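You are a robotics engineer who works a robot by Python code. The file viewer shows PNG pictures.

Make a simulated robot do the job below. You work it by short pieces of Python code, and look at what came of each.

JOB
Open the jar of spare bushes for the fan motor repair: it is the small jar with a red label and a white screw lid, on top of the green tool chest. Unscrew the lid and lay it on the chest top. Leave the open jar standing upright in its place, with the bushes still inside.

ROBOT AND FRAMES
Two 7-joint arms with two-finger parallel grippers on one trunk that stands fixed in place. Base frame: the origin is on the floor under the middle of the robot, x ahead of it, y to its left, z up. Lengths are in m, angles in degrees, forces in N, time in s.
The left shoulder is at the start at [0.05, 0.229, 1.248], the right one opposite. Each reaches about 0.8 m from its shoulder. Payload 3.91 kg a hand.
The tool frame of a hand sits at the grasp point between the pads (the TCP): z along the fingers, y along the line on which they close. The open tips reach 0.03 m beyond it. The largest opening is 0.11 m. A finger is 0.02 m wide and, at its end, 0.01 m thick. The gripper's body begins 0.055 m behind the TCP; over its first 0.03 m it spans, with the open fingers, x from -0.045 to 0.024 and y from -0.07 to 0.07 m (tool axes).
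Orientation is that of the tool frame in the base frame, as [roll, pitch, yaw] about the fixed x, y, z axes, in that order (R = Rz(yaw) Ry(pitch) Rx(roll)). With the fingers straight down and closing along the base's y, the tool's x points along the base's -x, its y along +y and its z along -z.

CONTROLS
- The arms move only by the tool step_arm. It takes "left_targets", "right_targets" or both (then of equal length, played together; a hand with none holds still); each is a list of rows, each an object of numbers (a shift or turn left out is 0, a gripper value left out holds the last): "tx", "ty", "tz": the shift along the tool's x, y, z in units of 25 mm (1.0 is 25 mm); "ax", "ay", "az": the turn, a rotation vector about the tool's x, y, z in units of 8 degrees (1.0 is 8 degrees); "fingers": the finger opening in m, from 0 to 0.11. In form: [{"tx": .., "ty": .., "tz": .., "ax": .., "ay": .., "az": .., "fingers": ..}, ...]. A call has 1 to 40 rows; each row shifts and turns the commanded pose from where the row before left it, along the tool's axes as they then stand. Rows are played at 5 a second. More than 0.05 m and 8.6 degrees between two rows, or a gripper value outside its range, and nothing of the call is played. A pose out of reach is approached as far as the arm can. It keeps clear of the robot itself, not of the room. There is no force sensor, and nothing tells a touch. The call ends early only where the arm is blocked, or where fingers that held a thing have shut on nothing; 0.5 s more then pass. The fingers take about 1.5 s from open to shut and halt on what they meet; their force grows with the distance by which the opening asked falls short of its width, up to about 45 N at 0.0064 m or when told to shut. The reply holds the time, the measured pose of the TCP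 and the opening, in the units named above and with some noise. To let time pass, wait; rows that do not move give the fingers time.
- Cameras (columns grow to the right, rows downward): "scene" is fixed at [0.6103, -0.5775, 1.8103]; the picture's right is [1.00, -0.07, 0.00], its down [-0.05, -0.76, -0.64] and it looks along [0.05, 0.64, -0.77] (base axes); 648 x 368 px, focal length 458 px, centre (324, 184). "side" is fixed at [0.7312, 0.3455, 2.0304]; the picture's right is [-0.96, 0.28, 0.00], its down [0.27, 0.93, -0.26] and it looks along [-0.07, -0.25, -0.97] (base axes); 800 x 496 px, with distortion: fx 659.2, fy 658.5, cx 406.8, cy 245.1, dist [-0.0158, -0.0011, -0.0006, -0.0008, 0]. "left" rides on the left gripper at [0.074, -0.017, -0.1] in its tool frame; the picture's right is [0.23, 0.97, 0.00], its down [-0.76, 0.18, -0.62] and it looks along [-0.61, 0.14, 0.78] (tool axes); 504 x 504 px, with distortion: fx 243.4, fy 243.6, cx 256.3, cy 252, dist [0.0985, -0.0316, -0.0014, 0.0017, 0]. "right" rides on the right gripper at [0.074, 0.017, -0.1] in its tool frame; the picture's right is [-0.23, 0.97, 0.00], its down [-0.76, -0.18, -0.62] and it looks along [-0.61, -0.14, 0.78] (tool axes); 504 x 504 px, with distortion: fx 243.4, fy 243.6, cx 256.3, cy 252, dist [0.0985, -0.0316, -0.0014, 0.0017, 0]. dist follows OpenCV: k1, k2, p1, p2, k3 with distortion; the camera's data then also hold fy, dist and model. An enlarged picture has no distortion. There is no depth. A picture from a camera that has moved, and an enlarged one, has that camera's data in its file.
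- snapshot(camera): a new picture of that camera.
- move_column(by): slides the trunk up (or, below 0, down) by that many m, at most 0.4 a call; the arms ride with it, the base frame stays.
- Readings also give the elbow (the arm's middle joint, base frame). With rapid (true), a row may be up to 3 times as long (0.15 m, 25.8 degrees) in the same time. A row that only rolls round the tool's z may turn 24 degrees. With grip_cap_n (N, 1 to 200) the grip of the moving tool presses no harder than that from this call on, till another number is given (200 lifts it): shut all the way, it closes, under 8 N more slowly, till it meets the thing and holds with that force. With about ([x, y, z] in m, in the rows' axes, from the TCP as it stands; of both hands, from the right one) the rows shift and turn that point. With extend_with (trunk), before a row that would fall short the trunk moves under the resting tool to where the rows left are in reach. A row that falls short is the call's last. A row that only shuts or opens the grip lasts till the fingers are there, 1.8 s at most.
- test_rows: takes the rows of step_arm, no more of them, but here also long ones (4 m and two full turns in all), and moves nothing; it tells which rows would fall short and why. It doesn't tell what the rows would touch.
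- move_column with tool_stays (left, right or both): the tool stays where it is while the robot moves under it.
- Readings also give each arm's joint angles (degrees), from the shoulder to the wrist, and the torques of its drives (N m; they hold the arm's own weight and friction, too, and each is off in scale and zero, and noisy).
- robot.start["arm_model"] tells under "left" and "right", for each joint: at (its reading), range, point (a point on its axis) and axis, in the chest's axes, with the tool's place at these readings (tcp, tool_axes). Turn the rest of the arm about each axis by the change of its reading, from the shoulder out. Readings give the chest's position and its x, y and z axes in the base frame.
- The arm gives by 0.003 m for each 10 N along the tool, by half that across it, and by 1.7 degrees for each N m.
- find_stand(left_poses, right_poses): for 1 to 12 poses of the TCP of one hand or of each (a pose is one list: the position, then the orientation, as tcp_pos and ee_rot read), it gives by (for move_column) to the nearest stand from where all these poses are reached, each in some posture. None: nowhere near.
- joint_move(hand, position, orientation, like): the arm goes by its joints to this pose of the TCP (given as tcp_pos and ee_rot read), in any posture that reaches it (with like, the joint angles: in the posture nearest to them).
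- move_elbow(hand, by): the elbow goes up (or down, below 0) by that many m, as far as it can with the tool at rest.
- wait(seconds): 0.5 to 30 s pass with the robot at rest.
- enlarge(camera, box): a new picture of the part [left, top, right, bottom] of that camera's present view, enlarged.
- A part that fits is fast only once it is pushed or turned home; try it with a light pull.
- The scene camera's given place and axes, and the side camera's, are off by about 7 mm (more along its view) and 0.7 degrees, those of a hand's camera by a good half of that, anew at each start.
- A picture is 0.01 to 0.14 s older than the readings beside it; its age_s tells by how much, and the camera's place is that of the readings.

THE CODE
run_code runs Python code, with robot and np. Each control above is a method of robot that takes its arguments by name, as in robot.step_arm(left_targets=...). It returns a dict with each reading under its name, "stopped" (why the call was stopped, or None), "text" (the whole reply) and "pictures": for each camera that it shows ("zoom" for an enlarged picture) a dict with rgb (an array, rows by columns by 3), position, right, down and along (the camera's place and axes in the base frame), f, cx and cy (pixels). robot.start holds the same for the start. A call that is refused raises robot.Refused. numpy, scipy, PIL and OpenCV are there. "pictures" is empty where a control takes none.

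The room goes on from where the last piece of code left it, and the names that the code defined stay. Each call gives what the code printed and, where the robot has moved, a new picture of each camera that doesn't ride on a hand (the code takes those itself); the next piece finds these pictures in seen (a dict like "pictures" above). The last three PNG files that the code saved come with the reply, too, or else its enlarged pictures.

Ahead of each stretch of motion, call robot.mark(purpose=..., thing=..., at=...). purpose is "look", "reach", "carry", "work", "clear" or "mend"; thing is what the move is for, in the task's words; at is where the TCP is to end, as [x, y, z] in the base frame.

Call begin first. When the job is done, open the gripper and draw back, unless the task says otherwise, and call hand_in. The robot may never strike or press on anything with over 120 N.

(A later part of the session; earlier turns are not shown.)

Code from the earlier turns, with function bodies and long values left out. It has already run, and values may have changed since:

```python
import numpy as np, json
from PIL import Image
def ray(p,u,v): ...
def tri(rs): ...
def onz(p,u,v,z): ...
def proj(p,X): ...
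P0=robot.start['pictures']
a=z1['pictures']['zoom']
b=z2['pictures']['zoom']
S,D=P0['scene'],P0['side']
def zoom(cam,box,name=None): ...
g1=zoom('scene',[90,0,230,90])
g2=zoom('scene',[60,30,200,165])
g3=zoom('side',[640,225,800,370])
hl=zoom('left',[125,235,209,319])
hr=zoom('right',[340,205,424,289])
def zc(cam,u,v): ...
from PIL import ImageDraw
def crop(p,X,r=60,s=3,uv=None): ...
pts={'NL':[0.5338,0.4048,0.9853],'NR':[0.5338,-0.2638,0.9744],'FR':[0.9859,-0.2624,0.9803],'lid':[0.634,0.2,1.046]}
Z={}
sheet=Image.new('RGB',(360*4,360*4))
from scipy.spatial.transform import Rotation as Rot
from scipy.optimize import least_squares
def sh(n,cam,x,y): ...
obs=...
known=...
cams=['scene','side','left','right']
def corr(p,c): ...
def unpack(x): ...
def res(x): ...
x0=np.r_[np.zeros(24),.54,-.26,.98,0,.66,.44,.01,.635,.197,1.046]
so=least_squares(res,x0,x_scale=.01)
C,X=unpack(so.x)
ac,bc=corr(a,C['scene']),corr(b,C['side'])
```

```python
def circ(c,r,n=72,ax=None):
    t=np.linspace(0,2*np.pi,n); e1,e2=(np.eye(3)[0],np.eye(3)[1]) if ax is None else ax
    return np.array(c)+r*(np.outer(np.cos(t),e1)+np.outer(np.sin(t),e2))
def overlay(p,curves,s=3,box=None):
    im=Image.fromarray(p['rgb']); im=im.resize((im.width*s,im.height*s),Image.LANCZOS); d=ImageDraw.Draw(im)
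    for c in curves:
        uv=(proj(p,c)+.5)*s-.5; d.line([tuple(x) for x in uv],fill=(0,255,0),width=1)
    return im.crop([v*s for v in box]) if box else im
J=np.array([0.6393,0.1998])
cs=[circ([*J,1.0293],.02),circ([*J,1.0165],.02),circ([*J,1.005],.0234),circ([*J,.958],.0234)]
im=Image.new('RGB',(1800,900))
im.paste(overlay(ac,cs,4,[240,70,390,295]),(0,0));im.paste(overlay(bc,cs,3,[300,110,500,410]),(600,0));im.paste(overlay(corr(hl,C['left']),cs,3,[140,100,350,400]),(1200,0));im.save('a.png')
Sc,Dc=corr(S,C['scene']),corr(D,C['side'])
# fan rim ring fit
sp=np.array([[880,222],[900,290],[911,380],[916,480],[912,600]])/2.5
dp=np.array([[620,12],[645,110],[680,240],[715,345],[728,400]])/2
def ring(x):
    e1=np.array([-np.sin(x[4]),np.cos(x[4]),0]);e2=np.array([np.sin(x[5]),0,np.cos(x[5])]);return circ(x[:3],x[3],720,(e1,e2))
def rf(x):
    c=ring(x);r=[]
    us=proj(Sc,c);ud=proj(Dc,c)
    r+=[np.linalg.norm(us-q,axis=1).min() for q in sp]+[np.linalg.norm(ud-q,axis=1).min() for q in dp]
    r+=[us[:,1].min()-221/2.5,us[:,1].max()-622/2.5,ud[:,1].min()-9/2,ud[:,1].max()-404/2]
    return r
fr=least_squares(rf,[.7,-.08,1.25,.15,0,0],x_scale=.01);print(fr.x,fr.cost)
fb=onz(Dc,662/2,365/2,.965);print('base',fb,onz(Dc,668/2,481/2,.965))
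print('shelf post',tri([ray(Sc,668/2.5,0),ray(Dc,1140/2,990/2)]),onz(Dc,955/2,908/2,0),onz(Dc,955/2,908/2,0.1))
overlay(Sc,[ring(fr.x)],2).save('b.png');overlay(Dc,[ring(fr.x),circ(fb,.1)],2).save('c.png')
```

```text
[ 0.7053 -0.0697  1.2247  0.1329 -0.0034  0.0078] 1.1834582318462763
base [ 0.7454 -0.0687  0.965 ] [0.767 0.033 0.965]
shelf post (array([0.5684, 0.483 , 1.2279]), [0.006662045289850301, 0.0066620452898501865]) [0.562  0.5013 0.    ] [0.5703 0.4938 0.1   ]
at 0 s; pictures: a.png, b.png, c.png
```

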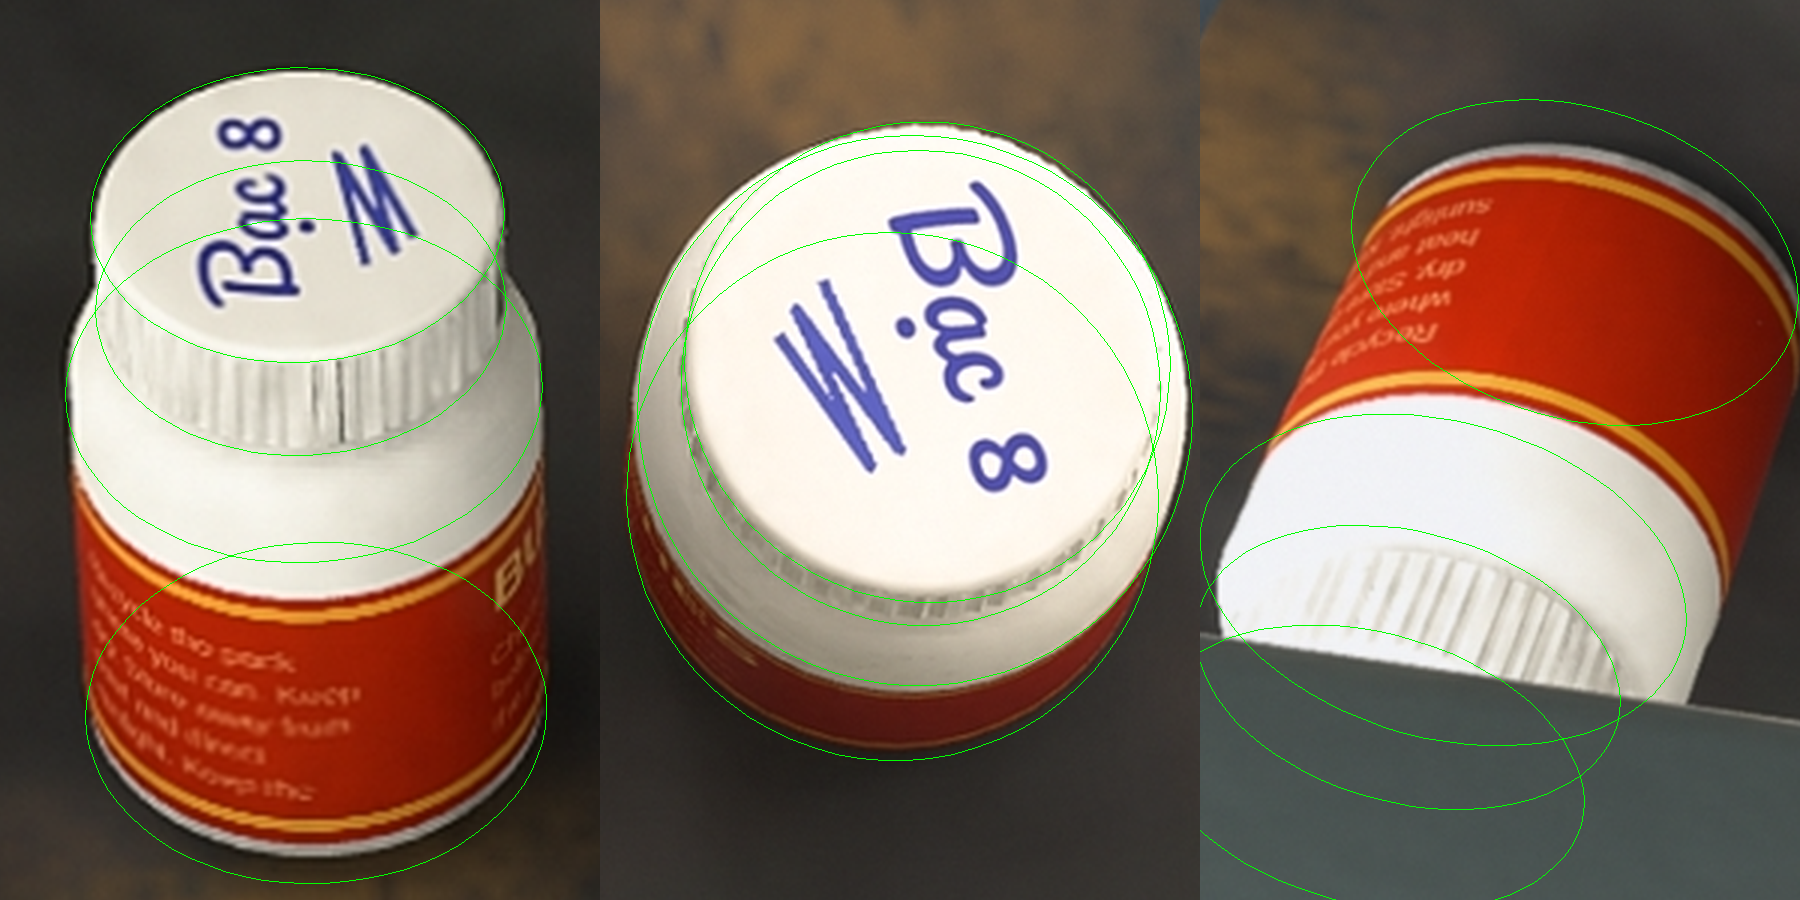

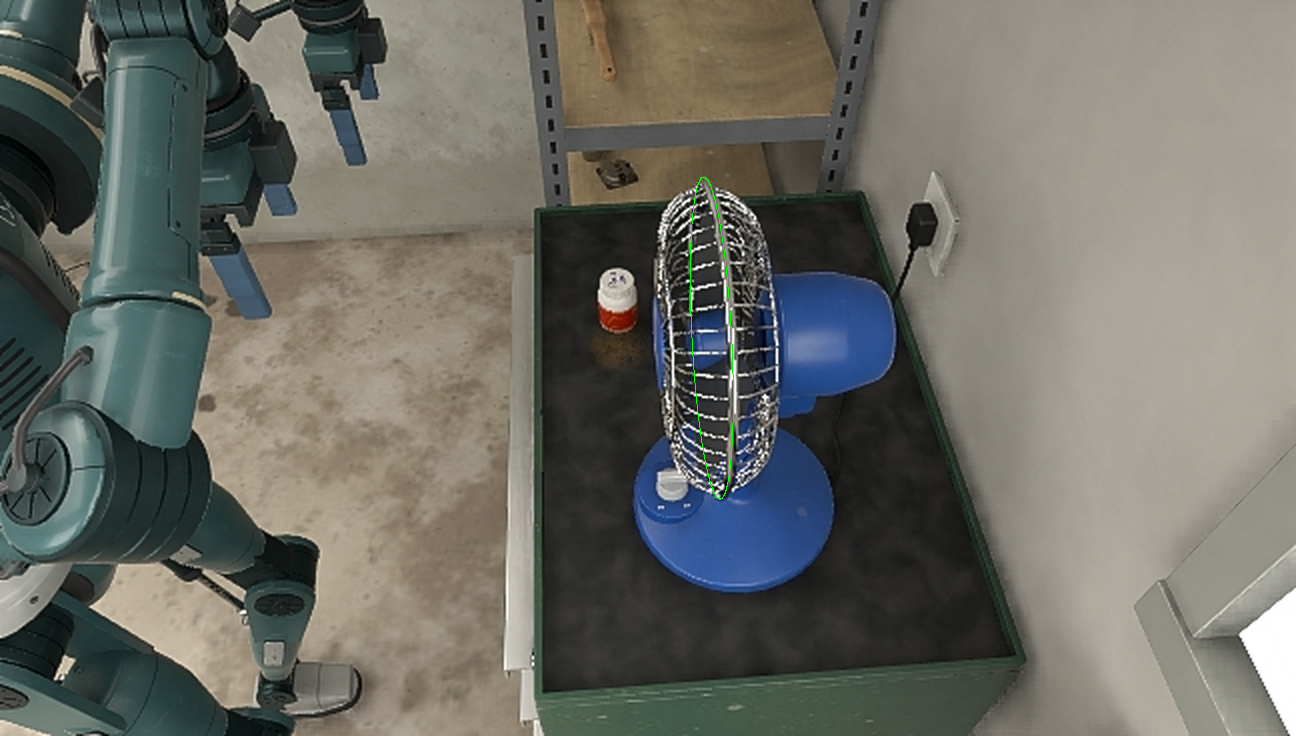

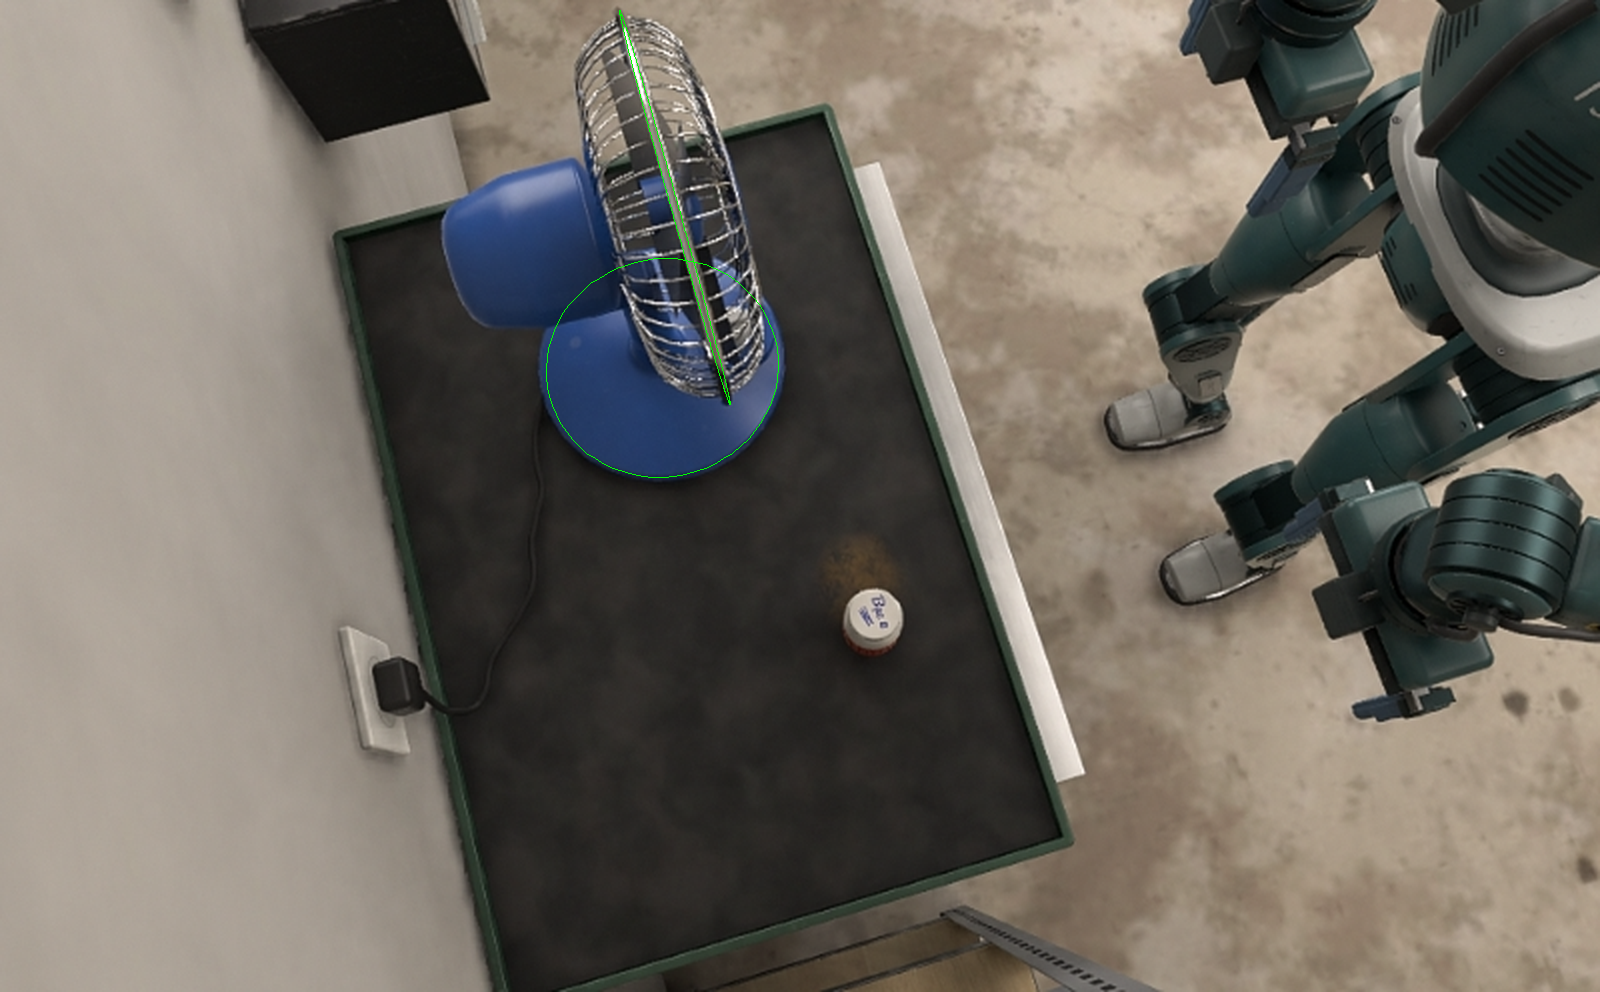

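```python
g1c=corr(g1,C['scene']);g3c=corr(g3,C['side']);g2c=corr(g2,C['scene'])
def RM(e): return Rot.from_euler('xyz',e,degrees=True).as_matrix()
def EU(R): return Rot.from_matrix(R).as_euler('xyz',degrees=True)
def box(lo,hi,R=np.eye(3),t=np.zeros(3)):
    lo,hi=np.array(lo),np.array(hi); return (R@((lo+hi)/2)+t,R,(hi-lo)/2)
def hand_boxes(side,w):
    s=1 if side=='left' else -1
    Rc=np.array([[.2264*s,.974,0],[-.761,.177*s,-.624],[-.608,.141*s,.781]]).T
    B={'rail':box([-.021,-.058,-.072],[.021,.058,-.055]),'body':box([-.024,-.058,-.10],[.024,.058,-.072]),
    'pod':box([-.045,-.016,-.108],[-.022,.016,-.068]),'wrist':box([-.032,-.032,-.16],[.032,.032,-.10]),
    'cam':box([-.012,-.012,-.023],[.012,.012,.001],Rc,np.array([.074,-.017*s,-.1])),
    'stalk':box([.03,-.012*s-.008,-.125],[.075,-.012*s+.008,-.105])}
    for k in(1,-1):
        y=sorted([k*w/2,k*(w/2+.010)]);B['f%d'%k]=box([-.01,y[0],.008],[.01,y[1],.03])
        y=sorted([k*w/2,k*(w/2+.014)]);B['g%d'%k]=box([-.01,y[0],-.036],[.01,y[1],.008])
        y=sorted([k*w/2,k*(w/2+.016)]);B['h%d'%k]=box([-.012,y[0],-.06],[.012,y[1],-.036])
    return B
import itertools
def edges(bx,p,R):
    c,Rb,h=bx;V=np.array(list(itertools.product([-1,1],repeat=3)));W=(R@((Rb@(V*h).T).T+c).T).T+p
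    return [W[[i,j]] for i in range(8) for j in range(i) if np.abs(V[i]-V[j]).sum()==2]
pl=np.array(robot.start['left_tcp_pos']);Rl=RM(robot.start['left_ee_rot'])
E=[e for bx in hand_boxes('left',.11).values() for e in edges(bx,pl,Rl)]
overlay(g1c,E,3,[100,0,520,368]).save('a.png');overlay(g3c,E,2).save('b.png')
AM=robot.start['arm_model']
def fk(side,q,chest=np.array([0.0007,0.0009,1.2483])):
    m=AM[side];R=np.eye(3);t=np.zeros(3);P=[]
    for i in range(7):
        pt=np.array(m['point'][i]);ax=np.array(m['axis'][i]);ax=ax/np.linalg.norm(ax)
        P.append(R@pt+t+chest)
        Ri=Rot.from_rotvec(ax*np.radians(q[i]-m['at'][i])).as_matrix()
        t=t+R@(pt-Ri@pt);R=R@Ri
    return R@np.array(m['tcp'])+t+chest,R@np.array(m['tool_axes']).T,np.array(P)
def ik(side,p,R,q0,chest=np.array([0.0007,0.0009,1.2483]),w=1e-5):
    rg=np.array(AM[side]['range']);q0=np.clip(np.array(q0,float),rg[:,0]+.5,rg[:,1]-.5)
    def f(q):
        a,b,_=fk(side,q,chest);return np.r_[a-p,.2*Rot.from_matrix(b@R.T).as_rotvec(),w*(q-q0)]
    s=least_squares(f,q0,bounds=(rg[:,0],rg[:,1]));return s.x,np.linalg.norm(s.fun[:6])
def holdR(th,psi,up):
    th,psi=np.radians([th,psi]);z=np.array([np.cos(th)*np.cos(psi),np.cos(th)*np.sin(psi),-np.sin(th)])
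    y=np.array([-np.sin(psi),np.cos(psi),0])*(-1 if up else 1);return np.stack([np.cross(y,z),y,z],1)
def downR(yaw): return RM([180,0,180+yaw])
for up,th in((1,15),(0,28)):
  for psi in(15,25,35,45):
    R=holdR(th,psi,up);p=np.array([*J,.988])-.017*R[:,2]
    for q7 in(-90,90):
        q0=list(robot.start['right_joint angles']);q0[6]=q7
        q,e=ik('right',p,R,q0);print(up,th,psi,q.round(0),round(e,4),fk('right',q)[2][3])
for yaw in(-150,-90,0,90,150):
    q,e=ik('left',np.array([*J,1.049]),downR(yaw),robot.start['left_joint angles']);print(yaw,q.round(0),round(e,4),fk('left',q)[2][3])
```

```text
1 15 15 [  82.  -23. -128.   47. -164.   48.  116.] 0.0094 [ 0.3253 -0.0925  1.196 ]
1 15 15 [  82.  -23. -128.   47. -164.   48.  116.] 0.0094 [ 0.3253 -0.0925  1.1961]
1 15 25 [  37.  -23.  -25.   49. -164.   13.  -15.] 0.0476 [ 0.2338 -0.0992  1.033 ]
1 15 25 [  88.  -23. -139.   50. -164.   39.  126.] 0.0113 [ 0.3301 -0.0948  1.2224]
1 15 35 [  38.  -23.  -26.   50. -164.   18.  -16.] 0.0162 [ 0.2374 -0.0989  1.0362]
1 15 35 [  38.  -23.  -26.   50. -164.   18.  -16.] 0.0162 [ 0.2374 -0.0989  1.0362]
1 15 45 [  39.  -23.  -23.   50. -148.   23.  -35.] 0.0 [ 0.243 -0.101  1.04 ]
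1 15 45 [  54.   -8.  -65.   50. -164.   13.   29.] 0.0 [ 0.3006 -0.166   1.0744]
0 28 15 [  80.  -23. -116.   42. -151.   45.  -87.] 0.0 [ 0.3243 -0.092   1.192 ]
0 28 15 [  43.  -23.  -24.   47. -164.   28.  172.] 0.0876 [ 0.2579 -0.0994  1.0559]
0 28 25 [  79.  -16. -110.   48. -156.   38.  -94.] 0.0 [ 0.3373 -0.126   1.1853]
0 28 25 [  45.  -23.  -26.   46. -164.   32.  172.] 0.0559 [ 0.263  -0.0988  1.062 ]
0 28 35 [  75.  -10. -102.   50. -156.   29. -109.] 0.0 [ 0.3415 -0.1529  1.1689]
0 28 35 [  46.  -22.  -29.   48. -164.   35.  172.] 0.0242 [ 0.2652 -0.1015  1.0627]
0 28 45 [  74.   -8.  -98.   49. -140.   19. -133.] 0.0 [ 0.3433 -0.167   1.1637]
0 28 45 [  48.  -18.  -37.   49. -156.   36.  172.] 0.0 [ 0.2776 -0.1191  1.0661]
-150 [ -66.  147.   50.   77.  116.  -57. -117.] 0.0754 [0.3011 0.386  1.3455]
-90 [-66. 147.  50.  77. 116. -57. -57.] 0.0754 [0.3011 0.386  1.3455]
0 [-66. 147.  50.  77. 116. -57.  33.] 0.0754 [0.3011 0.386  1.3455]
90 [-66. 147.  50.  77. 116. -57. 123.] 0.0754 [0.3011 0.386  1.3455]
150 [-66. 147.  47.  74. 124. -56. 172.] 0.079 [0.3011 0.3864 1.345 ]
at 0 s; pictures: a.png, b.png
```

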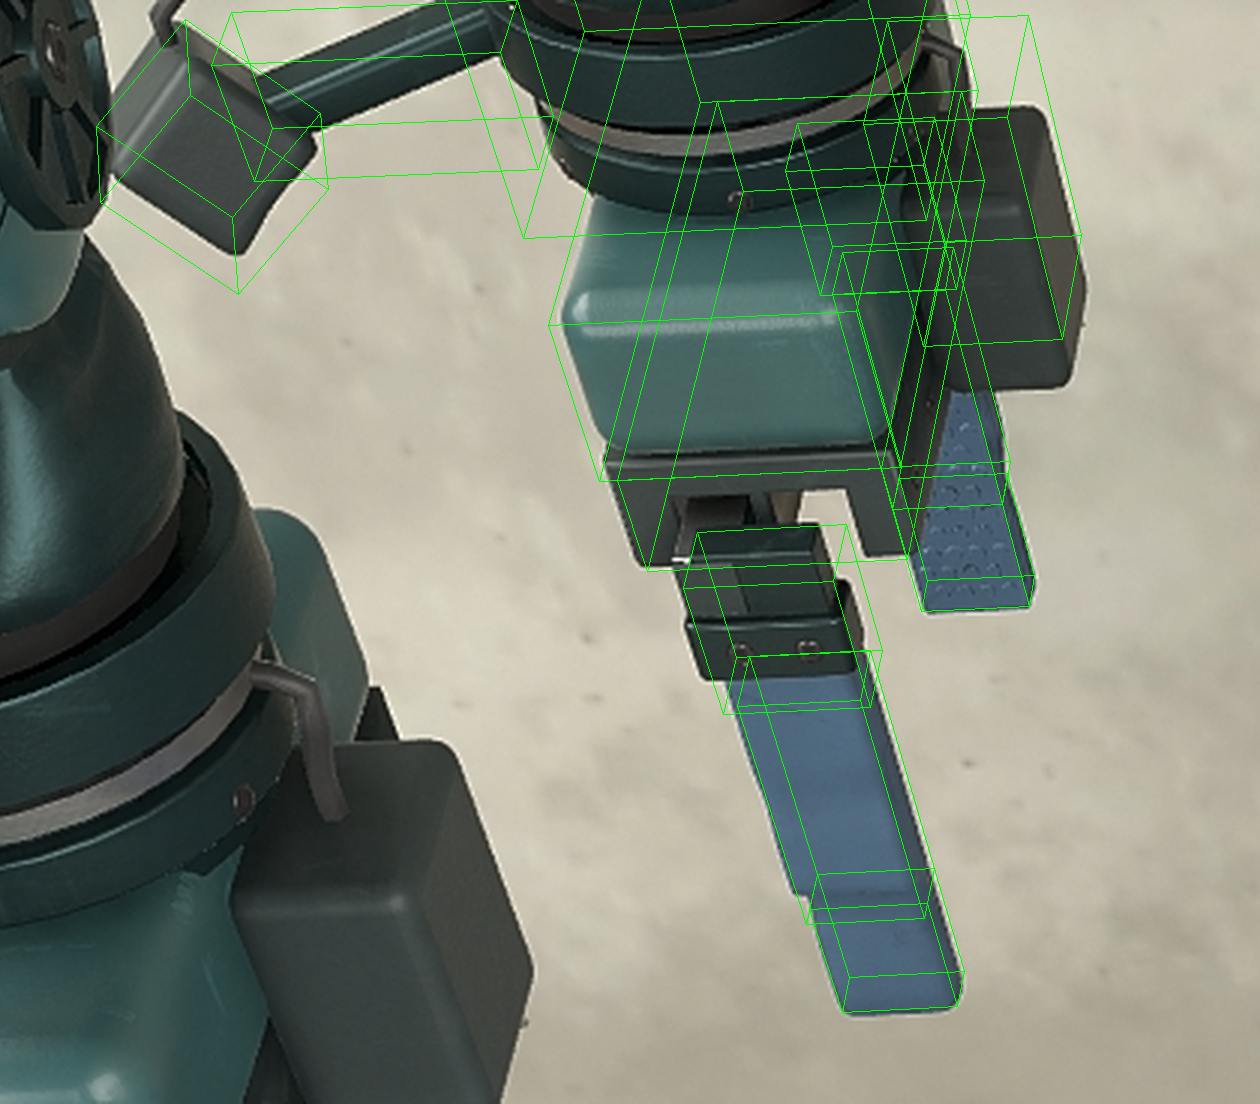

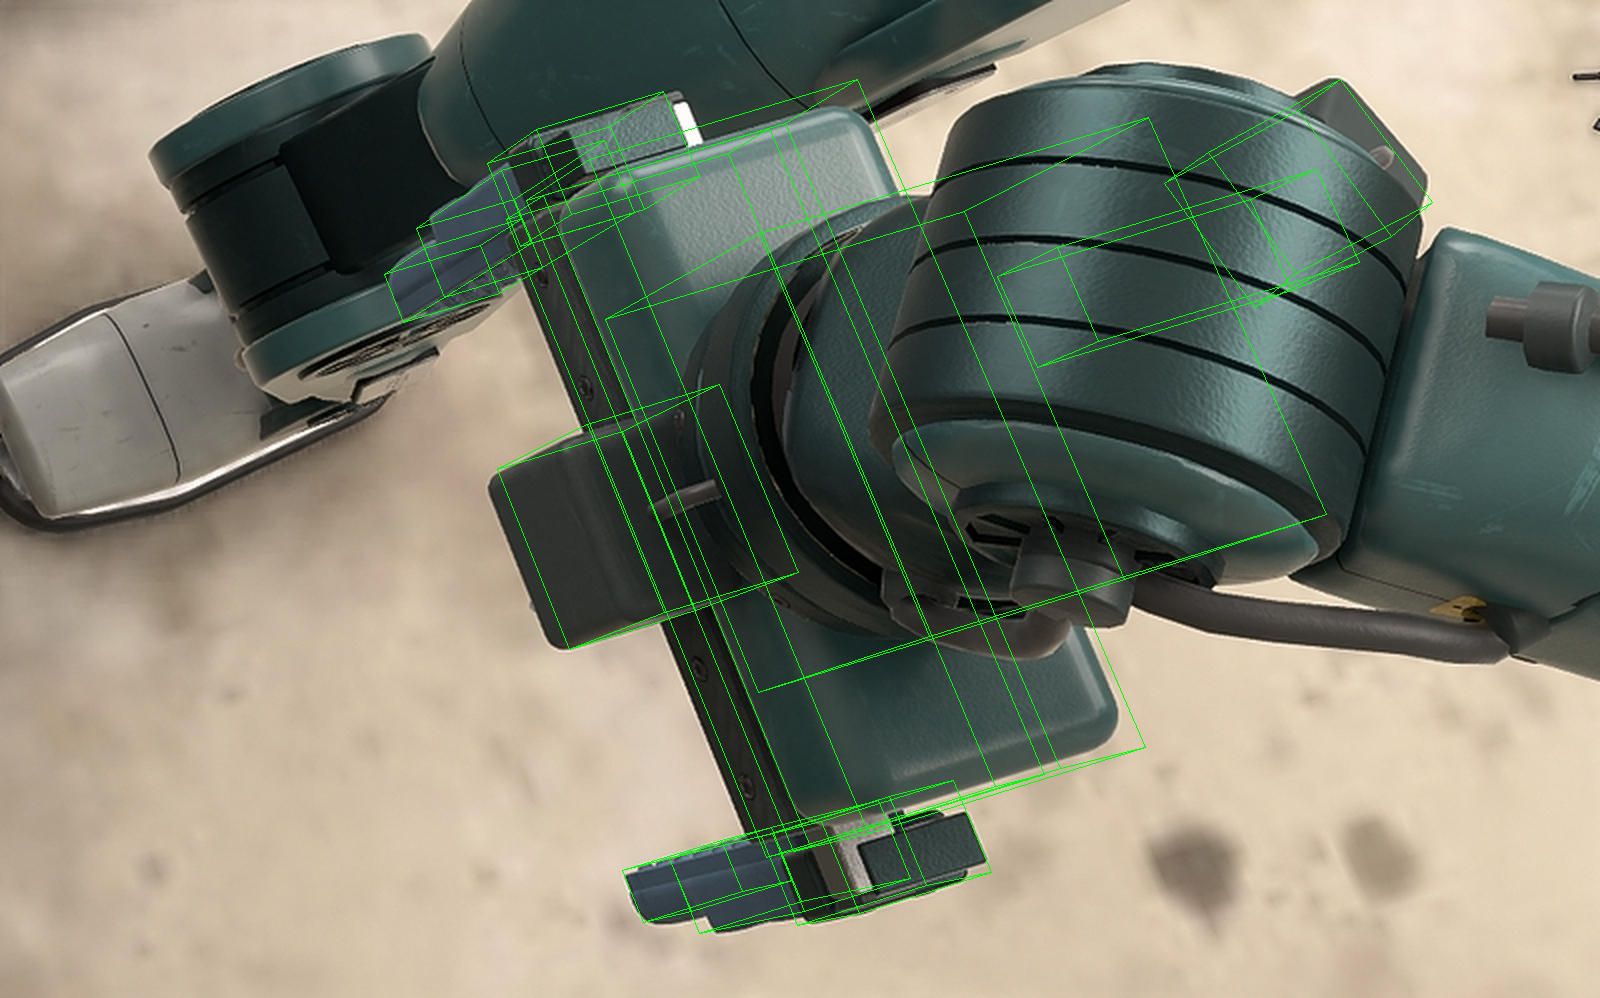

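```python
_hb=hand_boxes
def hand_boxes(side,w):
    B=_hb(side,w);B['pod']=box([-.045,-.016,-.098],[-.022,.016,-.061]);return B
from scipy.spatial import cKDTree
def cloud(side,w,d=.003):
    out=[];nm=[]
    for n,(c,Rb,h) in hand_boxes(side,w).items():
        g=[np.linspace(-x,x,max(2,int(2*x/d)+1)) for x in h];G=np.array(np.meshgrid(*g)).reshape(3,-1).T
        G=G[(np.abs(np.abs(G)-h)<1e-9).any(1)]
        if n=='wrist': G[:,:2]*=np.minimum(1,.036/np.maximum(1e-6,np.linalg.norm(G[:,:2],axis=1)))[:,None]
        out.append(G@Rb.T+c);nm+=[n]*len(G)
    return np.vstack(out),np.array(nm)
def dbox(P,lo,hi):
    q=np.maximum(np.array(lo)-P,P-np.array(hi));return np.linalg.norm(np.maximum(q,0),axis=1)+np.minimum(q.max(1),0)
def dchest(P): return np.minimum.reduce([dbox(P,[.535,-.27,0],[1,.41,.960]),dbox(P,[.535,-.27,.9],[.545,.41,.970]),dbox(P,[.495,-.25,0],[.54,.38,.93])])
CL,nL=cloud('left',.055);CR,nR=cloud('right',.046)
Lrz=np.c_[np.linalg.norm(CL[:,:2],axis=1),1.049-CL[:,2]];T=cKDTree(Lrz)
for up,ths in((1,(12,15,18,22)),(0,(20,24,28,32))):
 for th in ths:
  for psi in((45,) if up else (20,30,40)):
   for h in(.985,.992):
    R=holdR(th,psi,up);p=np.array([*J,h])-.016*R[:,2];W=CR@R.T+p
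    d,i=T.query(np.c_[np.linalg.norm(W[:,:2]-J,axis=1),W[:,2]]);k=d.argmin();dc=dchest(W)
    m=np.array([n[0] not in 'fg' for n in nR]);k2=np.where(m)[0][d[m].argmin()]
    print(up,th,psi,h,'hands',round(d[k],4),nR[k],nL[i[k]],'|',round(d[k2],4),nR[k2],nL[i[k2]],'chest',round(dc.min(),4),nR[dc.argmin()])
rng=np.random.default_rng(0);rg=np.array(AM['left']['range'])
for k in range(14):
    q,e=ik('left',np.array([*J,1.049]),downR(0),rng.uniform(rg[:,0],rg[:,1]))
    if e<1e-3:print(q.round(0),fk('left',q)[2][3])
```

```text
1 12 45 0.985 hands 0.0166 g1 f-1 | 0.0187 h-1 f-1 chest -0.003 pod
1 12 45 0.992 hands 0.0098 g1 f-1 | 0.0154 h-1 f-1 chest 0.001 pod
1 15 45 0.985 hands 0.0146 g1 f-1 | 0.0163 h-1 f-1 chest 0.0002 pod
1 15 45 0.992 hands 0.0079 g1 f-1 | 0.0138 h-1 f-1 chest 0.0065 pod
1 18 45 0.985 hands 0.0124 g1 f-1 | 0.014 h1 f-1 chest 0.0053 pod
1 18 45 0.992 hands 0.0059 g-1 f-1 | 0.0124 h1 f-1 chest 0.0116 pod
1 22 45 0.985 hands 0.0067 cam rail | 0.0067 cam rail chest 0.0105 f1
1 22 45 0.992 hands 0.0032 g-1 f-1 | 0.0067 cam rail chest 0.0175 f1
0 20 20 0.985 hands 0.011 g-1 f-1 | 0.0125 h-1 f-1 chest 0.0054 cam
0 20 20 0.992 hands 0.0045 g-1 f-1 | 0.0116 h-1 f-1 chest 0.0119 cam
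0 20 30 0.985 hands 0.011 g1 f-1 | 0.0125 h1 f-1 chest 0.0044 cam
0 20 30 0.992 hands 0.0045 g1 f-1 | 0.0116 h1 f-1 chest 0.0114 cam
0 20 40 0.985 hands 0.011 g-1 f-1 | 0.0125 h1 f-1 chest 0.0003 cam
0 20 40 0.992 hands 0.0045 g1 f-1 | 0.0116 h1 f-1 chest 0.0003 cam
0 24 20 0.985 hands 0.0081 g1 f-1 | 0.0094 pod g1 chest 0.0102 f1
0 24 20 0.992 hands 0.0019 g1 f-1 | 0.0095 pod g1 chest 0.0172 f1
0 24 30 0.985 hands 0.0081 g-1 f-1 | 0.0094 pod g1 chest 0.0102 f1
0 24 30 0.992 hands 0.0019 g1 f-1 | 0.0095 pod g1 chest 0.0146 cam
0 24 40 0.985 hands 0.0081 g-1 f-1 | 0.0094 pod g1 chest 0.0023 cam
0 24 40 0.992 hands 0.0019 g-1 f-1 | 0.0095 pod g1 chest 0.0023 cam
0 28 20 0.985 hands 0.0043 pod g1 | 0.0043 pod g1 chest 0.0096 f1
0 28 20 0.992 hands 0.0004 g-1 f-1 | 0.0044 pod g1 chest 0.0166 f1
0 28 30 0.985 hands 0.0043 pod g1 | 0.0043 pod g1 chest 0.0096 f1
0 28 30 0.992 hands 0.0004 g1 f-1 | 0.0044 pod g1 chest 0.0164 cam
0 28 40 0.985 hands 0.0043 pod g1 | 0.0043 pod g1 chest 0.0039 cam
0 28 40 0.992 hands 0.0004 g1 f-1 | 0.0044 pod g1 chest 0.0039 cam
0 32 20 0.985 hands 0.001 pod g1 | 0.001 pod g1 chest 0.0091 f1
0 32 20 0.992 hands 0.0005 g-1 f1 | 0.0012 pod g1 chest 0.0161 f1
0 32 30 0.985 hands 0.001 pod g1 | 0.001 pod g1 chest 0.0091 f1
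0 32 30 0.992 hands 0.0005 g1 f1 | 0.0012 pod g1 chest 0.0161 f1
0 32 40 0.985 hands 0.001 pod g1 | 0.001 pod g1 chest 0.005 cam
0 32 40 0.992 hands 0.0005 g-1 f1 | 0.0012 pod g1 chest 0.0084 cam
[ 105.  -14.  147.   38. -143.  -73.   -9.] [0.3488 0.1678 1.3098]
[ 92. -22.  99.  38. -98. -86. -16.] [0.3463 0.1345 1.2557]
[  74.    8.  -35.   38. -143.  105. -166.] [0.3516 0.2616 1.1777]
[  83.   15.  -71.   38. -108.   95. -159.] [0.3537 0.2912 1.2175]
[  88.   16.  -87.   38.  -93.   90. -158.] [0.3543 0.2954 1.2391]
[  71.    1.  -14.   38.   14. -108.    8.] [0.3499 0.2333 1.1647]
[  74.    9.  -37.   38.   40. -104.   15.] [0.3517 0.2647 1.1798]
[  94.   15. -104.   38.  -78.   85. -158.] [0.3545 0.2933 1.2622]
[  76.   11.  -46.   38.   49. -102.   17.] [0.3524 0.2741 1.1885]
at 0 s; pictures: none, as the robot has not moved
```

```python
print('handle L',tri([ray(Sc,642/2.5,321/2.5),ray(Dc,1083/2,772/2),ray(corr(P0['left'],C['left']),268,210)]))
print('handle R',tri([ray(Sc,630/2.5,836/2.5),ray(Dc,878/2,163/2)]))
cmd={'left':(np.array([.367,.310,1.2112]),downR(0)),'right':(np.array([.3522,-.0019,1.3075]),downR(0))}
def torows(start,poses):
    p,R=start;rows=[]
    for q,Q,f in poses:
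        t=R.T@(q-p)/.025;a_=np.degrees(Rot.from_matrix(R.T@Q).as_rotvec())/8
        r=dict(zip(['tx','ty','tz','ax','ay','az'],map(float,[*t,*a_])))
        if f is not None:r['fingers']=float(f)
        rows.append(r);p,R=q,Q
    return rows
def prof(n,k=3):
    v=np.minimum(1,np.minimum(np.arange(1,n+1),np.arange(n,0,-1))/(k+1));return np.cumsum(v)/v.sum()
def bez(Ps,s):
    Ps=[np.array(x,float) for x in Ps]
    while len(Ps)>1:Ps=[(1-s)*u+s*v for u,v in zip(Ps,Ps[1:])]
    return Ps[0]
def slerp(A,B,s):return A@Rot.from_rotvec(s*Rot.from_matrix(A.T@B).as_rotvec()).as_matrix()
RH=holdR(23.5,26,0);pg=np.array([*J,.983])-.016*RH[:,2];ppre=pg-.07*RH[:,2]
n=26;ss=prof(n)
PR=[(bez([cmd['right'][0],ppre-.11*RH[:,2]+[0,0,.03],ppre],s),slerp(cmd['right'][1],RH,min(1,s*1.1)),.11-.035*min(1,s*1.3)) for s in ss]
lpre=np.array([*J,1.115]);Y0=-180
PL=[(bez([cmd['left'][0],[.60,.27,1.21],lpre],s),downR(Y0*s),.11-.05*min(1,s*1.3)) for s in ss]
rl,rr=torows(cmd['left'],PL),torows(cmd['right'],PR)
print(pg,ppre)
for kw in(dict(left_targets=rl),dict(right_targets=rr),dict(left_targets=rl,right_targets=rr)):
    t=robot.test_rows(**kw);print(list(kw),t['text'])
print(t.keys())
```

```text
handle L (array([0.5016, 0.3606, 0.9202]), [0.00371534420028906, 0.0019289237165501397, 0.003972835535437556])
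handle R (array([ 0.5019, -0.22  ,  0.9264]), [0.00018087939951595946, 0.00018087939951595146])
[0.6261 0.1934 0.9894] [0.5684 0.1652 1.0173]
['left_targets'] left hand would fall short: row 15, 16, 17, 18, 19, 20, 21, 22, 23, 24, 26 (row 15: joint 1, 2 at its end (1 is at the shoulder); short by 0.003 m and 1.0 degrees; another posture of the arm reaches the last pose; with extend_with the robot looks for a place from which the rows are in reach)
['right_targets'] every row is in reach
['left_targets', 'right_targets'] left hand would fall short: row 15, 16, 17, 18, 19, 20, 21, 22, 23, 24, 26 (row 15: joint 1, 2 at its end (1 is at the shoulder); short by 0.003 m and 1.0 degrees; another posture of the arm reaches the last pose; with extend_with the robot looks for a place from which the rows are in reach)
dict_keys(['stopped', 'text', 'left hand would fall short', 'pictures'])
at 0 s; pictures: scene, side
```

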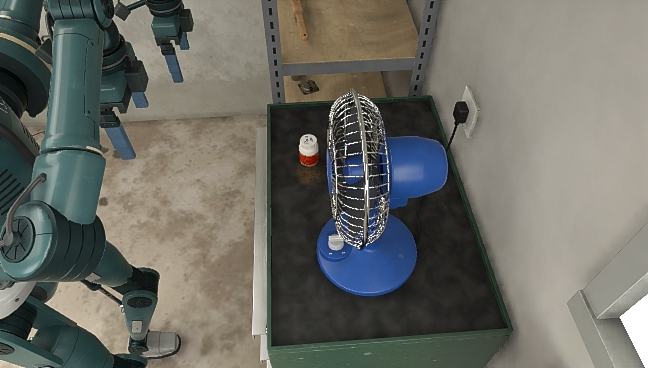

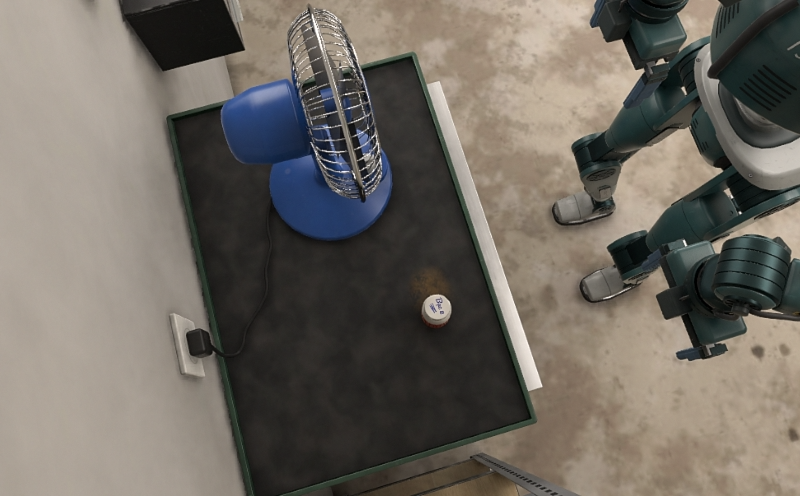

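```python
qL0=np.array(robot.start['left_joint angles'])
CLo,_=cloud('left',.11,.01)
def family(side,p,R,seed,q3s,chest=np.array([0.0007,0.0009,1.2483])):
    out=[];rg=np.array(AM[side]['range'])
    for q3 in q3s:
        def f(q):
            a,b,_=fk(side,q,chest);return np.r_[a-p,.2*Rot.from_matrix(b@R.T).as_rotvec(),.002*(q[2]-q3)]
        s0=np.array(seed,float);s0[2]=q3;s0[4]=-q3
        s=least_squares(f,s0,bounds=(rg[:,0],rg[:,1]))
        if np.linalg.norm(s.fun)<1e-4: out.append(s.x)
    return out
def simj(q0,q1):
    p0=fk('left',q0)[0];p1=fk('left',q1)[0];dev=0;zm=9;ds=9;L=0;pp=p0;tilt=0
    for s in np.linspace(0,1,41):
        p,R,P=fk('left',q0+s*(q1-q0));u=np.clip((p-p0)@(p1-p0)/((p1-p0)@(p1-p0)),0,1);dev=max(dev,np.linalg.norm(p-p0-u*(p1-p0)));zm=min(zm,p[2])
        W=CLo@R.T+p;ds=min(ds,dbox(W,[.555,.475,0],[1,1.4,2]).min(),dbox(P,[.555,.475,0],[1,1.4,2]).min()-.06);L+=np.linalg.norm(p-pp);pp=p;tilt=max(tilt,np.degrees(np.arccos(-R[2,2].clip(-1,1))))
    return dict(dev=round(dev,3),zmin=round(zm,3),shelf=round(ds,3),L=round(L,3),tilt=round(tilt))
for tgt in([*J,1.115],[.56,.23,1.14],[.5,.26,1.16],[.45,.30,1.17],[.45,.35,1.15]):
    print(tgt)
    for q in family('left',np.array(tgt),downR(-170),[70,30,-60,60,60,-98,-150],[-20,-35,-50,-65,-80,-100]):
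        print('  ',q.round(0),{k:float(v) for k,v in simj(qL0,q).items()})
```

```text
[np.float64(0.6393), np.float64(0.1998), 1.115]
   [  79.    3.  -20.   36.   22. -113. -160.] {'dev': 0.293, 'zmin': 1.03, 'shelf': -0.055, 'L': 0.83, 'tilt': 26.0}
   [  81.    7.  -35.   36.   38. -110. -156.] {'dev': 0.272, 'zmin': 1.028, 'shelf': -0.047, 'L': 0.783, 'tilt': 26.0}
   [  84.   11.  -50.   36.   54. -107. -152.] {'dev': 0.254, 'zmin': 1.024, 'shelf': -0.047, 'L': 0.746, 'tilt': 28.0}
   [  88.   13.  -65.   36.   69. -103. -150.] {'dev': 0.239, 'zmin': 1.018, 'shelf': -0.044, 'L': 0.717, 'tilt': 31.0}
   [  92.   15.  -80.   36.   83.  -98. -149.] {'dev': 0.225, 'zmin': 1.01, 'shelf': -0.037, 'L': 0.697, 'tilt': 35.0}
   [  99.   15. -100.   36.  101.  -92. -149.] {'dev': 0.21, 'zmin': 0.997, 'shelf': -0.028, 'L': 0.685, 'tilt': 41.0}
[0.56, 0.23, 1.14]
   [  85.   33.  -65.   72.   79. -110. -133.] {'dev': 0.172, 'zmin': 1.082, 'shelf': 0.019, 'L': 0.517, 'tilt': 23.0}
   [  93.   35.  -80.   72.   89. -102. -133.] {'dev': 0.162, 'zmin': 1.081, 'shelf': 0.025, 'L': 0.5, 'tilt': 27.0}
   [ 105.   35. -100.   72.  102.  -92. -134.] {'dev': 0.149, 'zmin': 1.076, 'shelf': 0.029, 'L': 0.487, 'tilt': 33.0}
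[0.5, 0.26, 1.16]
   [  86.   45.  -65.   89.   87. -112. -127.] {'dev': 0.138, 'zmin': 1.116, 'shelf': 0.053, 'L': 0.405, 'tilt': 19.0}
   [  96.   47.  -80.   89.   94. -104. -127.] {'dev': 0.132, 'zmin': 1.115, 'shelf': 0.058, 'L': 0.395, 'tilt': 23.0}
   [ 110.   47. -100.   89.  103.  -95. -128.] {'dev': 0.123, 'zmin': 1.112, 'shelf': 0.069, 'L': 0.388, 'tilt': 28.0}
[0.45, 0.3, 1.17]
   [  87.   57.  -65.  101.   92. -112. -126.] {'dev': 0.123, 'zmin': 1.139, 'shelf': 0.075, 'L': 0.321, 'tilt': 16.0}
   [  98.   58.  -80.  101.   97. -106. -127.] {'dev': 0.12, 'zmin': 1.137, 'shelf': 0.077, 'L': 0.318, 'tilt': 18.0}
   [ 113.   58. -100.  101.  104.  -98. -128.] {'dev': 0.116, 'zmin': 1.132, 'shelf': 0.083, 'L': 0.319, 'tilt': 23.0}
[0.45, 0.35, 1.15]
   [  84.   63.  -65.   99.   90. -110. -135.] {'dev': 0.124, 'zmin': 1.131, 'shelf': 0.054, 'L': 0.308, 'tilt': 13.0}
   [  95.   64.  -80.   99.   95. -104. -135.] {'dev': 0.123, 'zmin': 1.127, 'shelf': 0.056, 'L': 0.308, 'tilt': 15.0}
   [ 111.   64. -100.   99.  100.  -97. -136.] {'dev': 0.12, 'zmin': 1.121, 'shelf': 0.059, 'L': 0.312, 'tilt': 19.0}
at 0 s; pictures: none, as the robot has not moved
```

```python
Lc=corr(P0['left'],C['left']);Rc_=corr(P0['right'],C['right'])
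post=[np.array([[x,y,z] for z in np.linspace(0,1.35,20)]) for x,y in((.555,.475),(.595,.475),(.555,.515))]
im=Image.new('RGB',(2016,1008));im.paste(overlay(Lc,[c[:15] for c in post],2),(0,0));im.paste(overlay(Rc_,[c[:14] for c in post],2),(1008,0));im.save('a.png')
overlay(Sc,post,2).save('b.png');overlay(Dc,post,2).save('c.png')
for q in family('left',np.array([.48,.26,1.175]),downR(-160),[70,30,-60,60,60,-98,-150],[-80,-90]):
    print('  ',q.round(0),{k:float(v) for k,v in simj(qL0,q).items()})
```

```text
[  98.   49.  -80.   94.   97. -106. -114.] {'dev': 0.121, 'zmin': 1.129, 'shelf': 0.076, 'L': 0.369, 'tilt': 22.0}
   [ 105.   50.  -90.   94.  101. -101. -115.] {'dev': 0.118, 'zmin': 1.128, 'shelf': 0.081, 'L': 0.366, 'tilt': 25.0}
at 0 s; pictures: b.png, c.png
```

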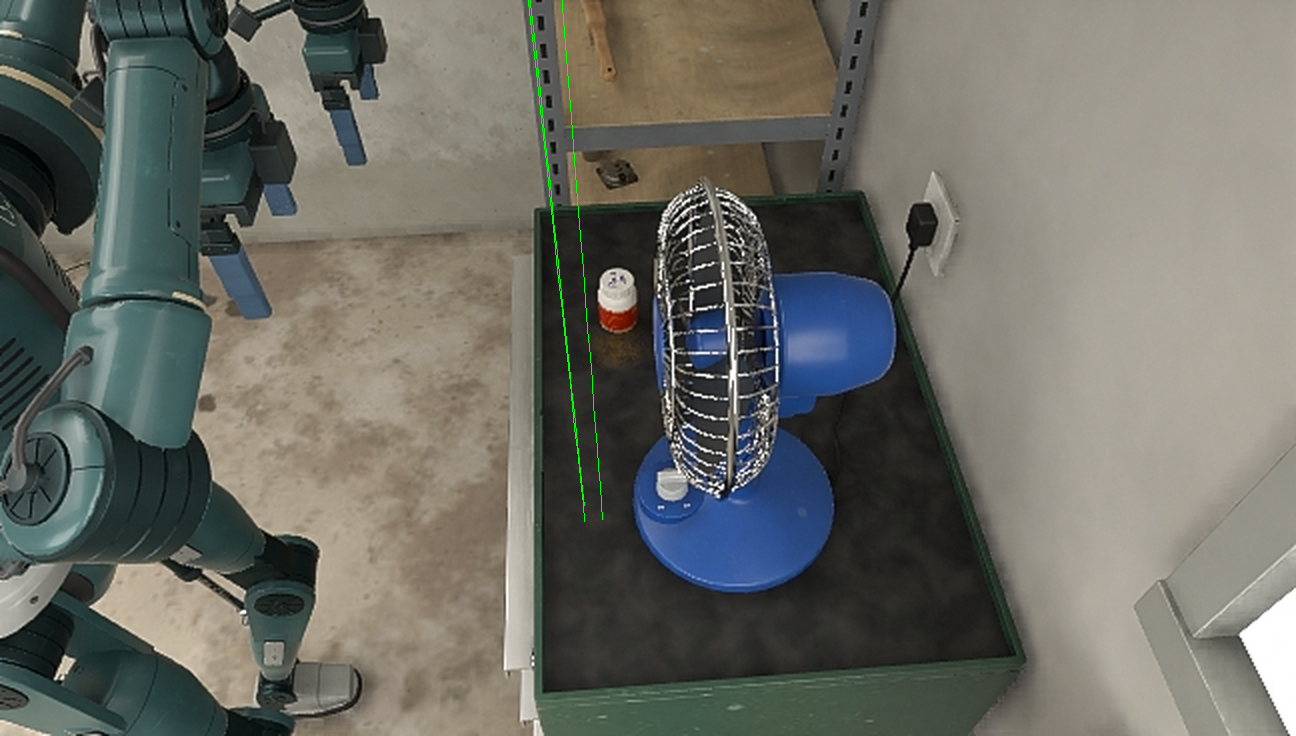

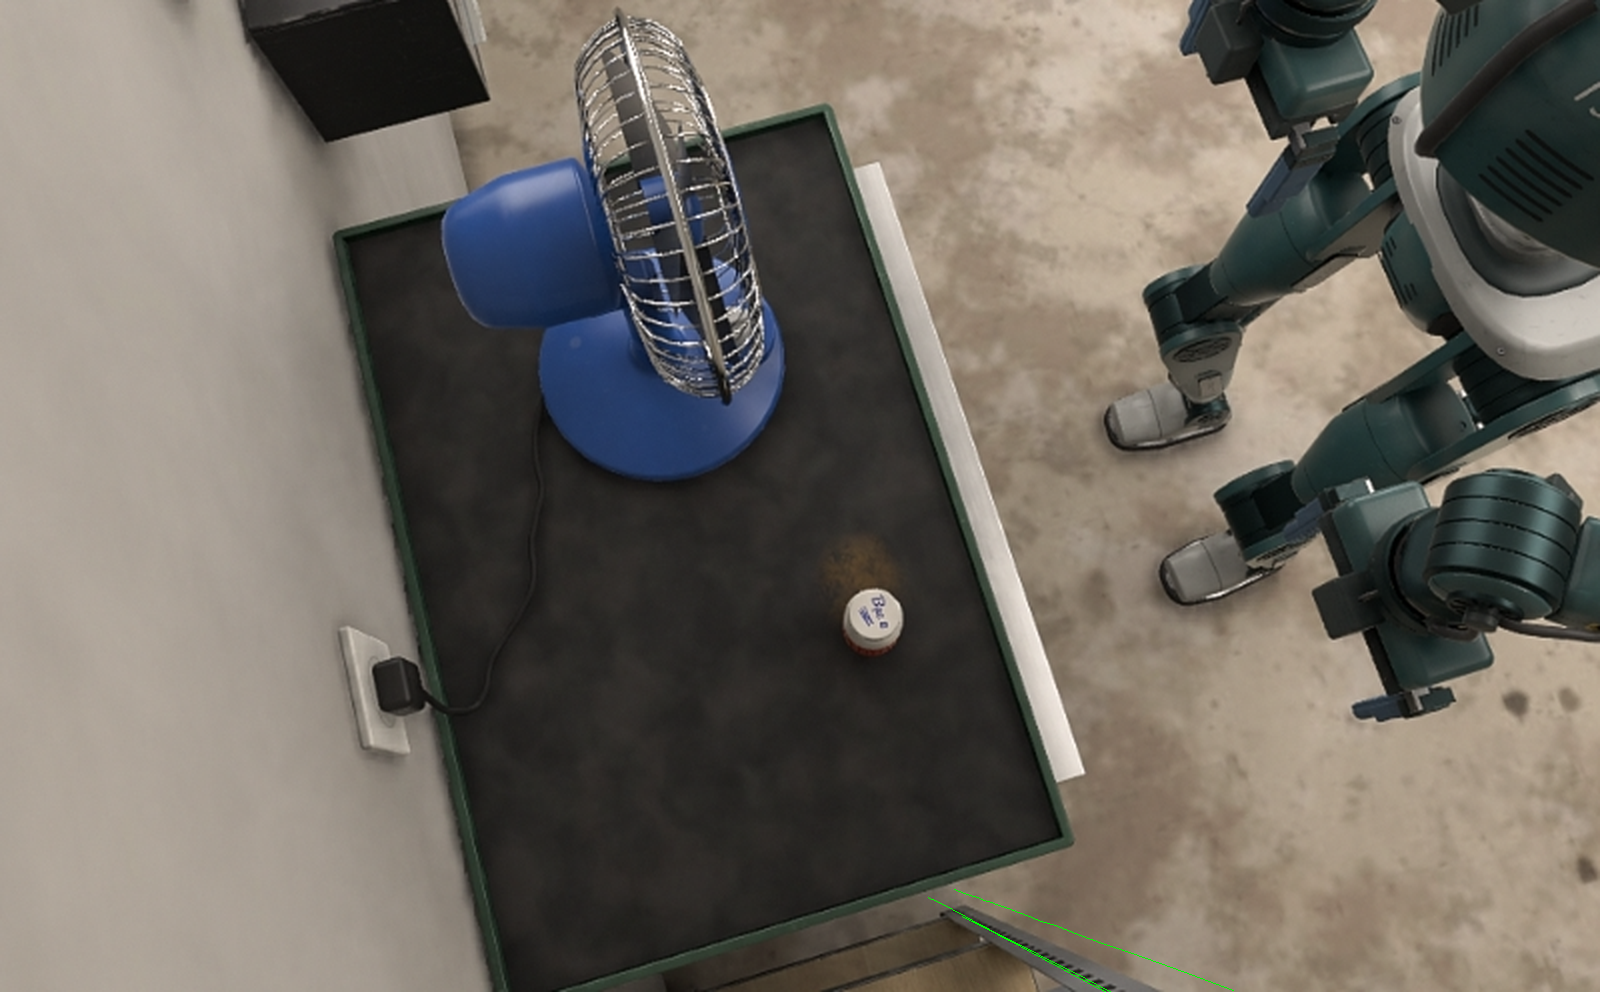

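```python
pm=np.array([.48,.26,1.175])
robot.mark(purpose='reach',thing='white screw lid of the jar',at=[float(J[0]),float(J[1]),1.115])
r=robot.joint_move(hand='left',position=pm.tolist(),orientation=EU(downR(-160)).tolist(),like=[98,49,-80,94,97,-106,-114])
print(r['text'])
```

```text
time: 4.3
left_tcp_pos: [0.4803, 0.2601, 1.1745]
left_ee_rot: [-179.9, 0.1, 20.0]
left_width: 0.11
left_joint angles: [95.7, 49.2, -76.9, 93.6, 95.1, -107.3, -114.3]
left_joint torques: [12.84, -1.52, 6.05, 0.34, 0.12, 0.07, 0.03]
left_elbow: [0.2651, 0.4524, 1.278]
right_tcp_pos: [0.3523, -0.002, 1.3076]
right_ee_rot: [180.0, 0.1, -179.9]
right_width: 0.11
right_joint angles: [110.3, 10.9, -66.2, 91.8, -66.9, 115.3, -89.6]
right_joint torques: [11.36, 1.36, 5.13, -1.83, 0.04, -0.05, 0.12]
right_elbow: [0.3373, -0.27, 1.3622]
trunk travel left (down, up): [-0.468, 0.035]
chest position: [0.0007, 0.0008, 1.2485]
chest axes: [[1.0, 0.0, 0.0], [0.0, 1.0, 0.0001], [0.0, -0.0001, 1.0]]
at 4 s; pictures: scene, side
```

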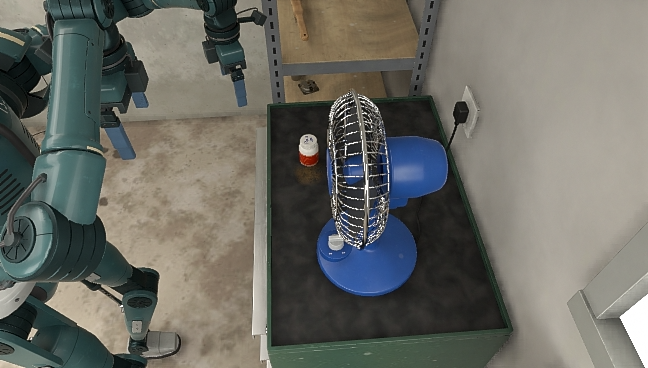

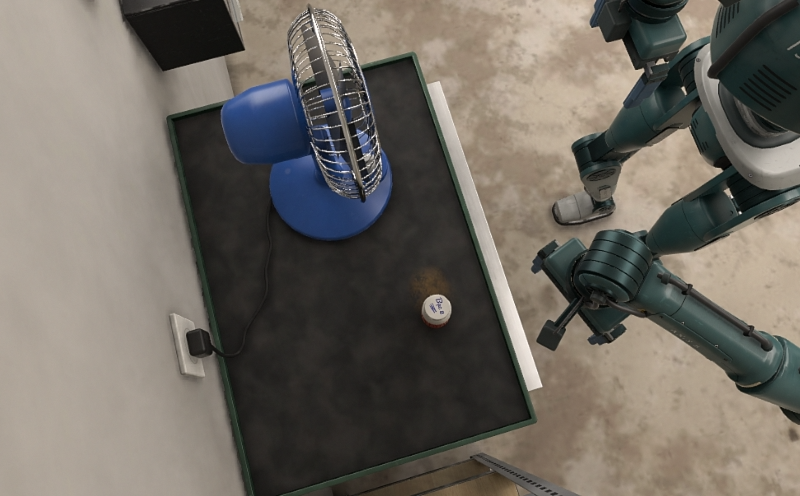

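```python
cmd['left']=(pm,downR(-160))
n=20;ss=prof(n)
PR=[(bez([cmd['right'][0],ppre-.11*RH[:,2]+[0,0,.03],ppre],s),slerp(cmd['right'][1],RH,min(1,s*1.1)),.11-.035*min(1,s*1.5)) for s in ss]
lpre=np.array([*J,1.10])
PL=[(bez([pm,[.61,.21,1.17],lpre],s),downR(-160+(Y0+160)*s),.11-.054*min(1,s*1.5)) for s in ss]
rl,rr=torows(cmd['left'],PL),torows(cmd['right'],PR)
for (p,R,f),(q,Q,g) in list(zip(PL,PR))[1::2]:
    A=cloud('left',f,.006)[0]@R.T+p;B=cloud('right',g,.006)[0]@Q.T+q
    print(p,q,round(cKDTree(A).query(B)[0].min(),3),round(dchest(B).min(),3))
print(robot.test_rows(left_targets=rl,right_targets=rr)['text'])
lg=np.array([*J,1.049])
PL2=PL+[(lpre,downR(Y0),None)]*3+[(lpre+(lg-lpre)*s,downR(Y0),None) for s in(.5,1)]+[(lg,downR(Y0),.039)]+[(lg,downR(Y0+24*k),None) for k in range(1,15)]
PR2=PR+[(ppre+(pg-ppre)*s,RH,None) for s in(.5,1)]+[(pg,RH,.046)]*18
print(robot.test_rows(left_targets=torows(cmd['left'],PL2),right_targets=torows(cmd['right'],PR2))['text'])
```

```text
[0.4913 0.2557 1.1744] [0.3632 0.0088 1.2887] 0.164 0.329
[0.5161 0.2462 1.1721] [0.3884 0.0325 1.247 ] 0.143 0.278
[0.5418 0.2363 1.1678] [0.4162 0.0577 1.2029] 0.124 0.225
[0.5647 0.2276 1.1617] [0.4431 0.0806 1.1629] 0.116 0.176
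[0.5848 0.2199 1.1538] [0.469  0.1013 1.1268] 0.103 0.131
[0.6022 0.2134 1.144 ] [0.494  0.1199 1.0946] 0.094 0.094
[0.6167 0.208  1.1325] [0.518  0.1363 1.0664] 0.089 0.069
[0.6285 0.2037 1.1192] [0.541  0.1505 1.0421] 0.073 0.05
[0.6365 0.2008 1.106 ] [0.5603 0.1612 1.0241] 0.063 0.036
[0.6393 0.1998 1.1   ] [0.5684 0.1652 1.0173] 0.06 0.034
every row is in reach
every row is in reach
at 4 s; pictures: scene, side
```

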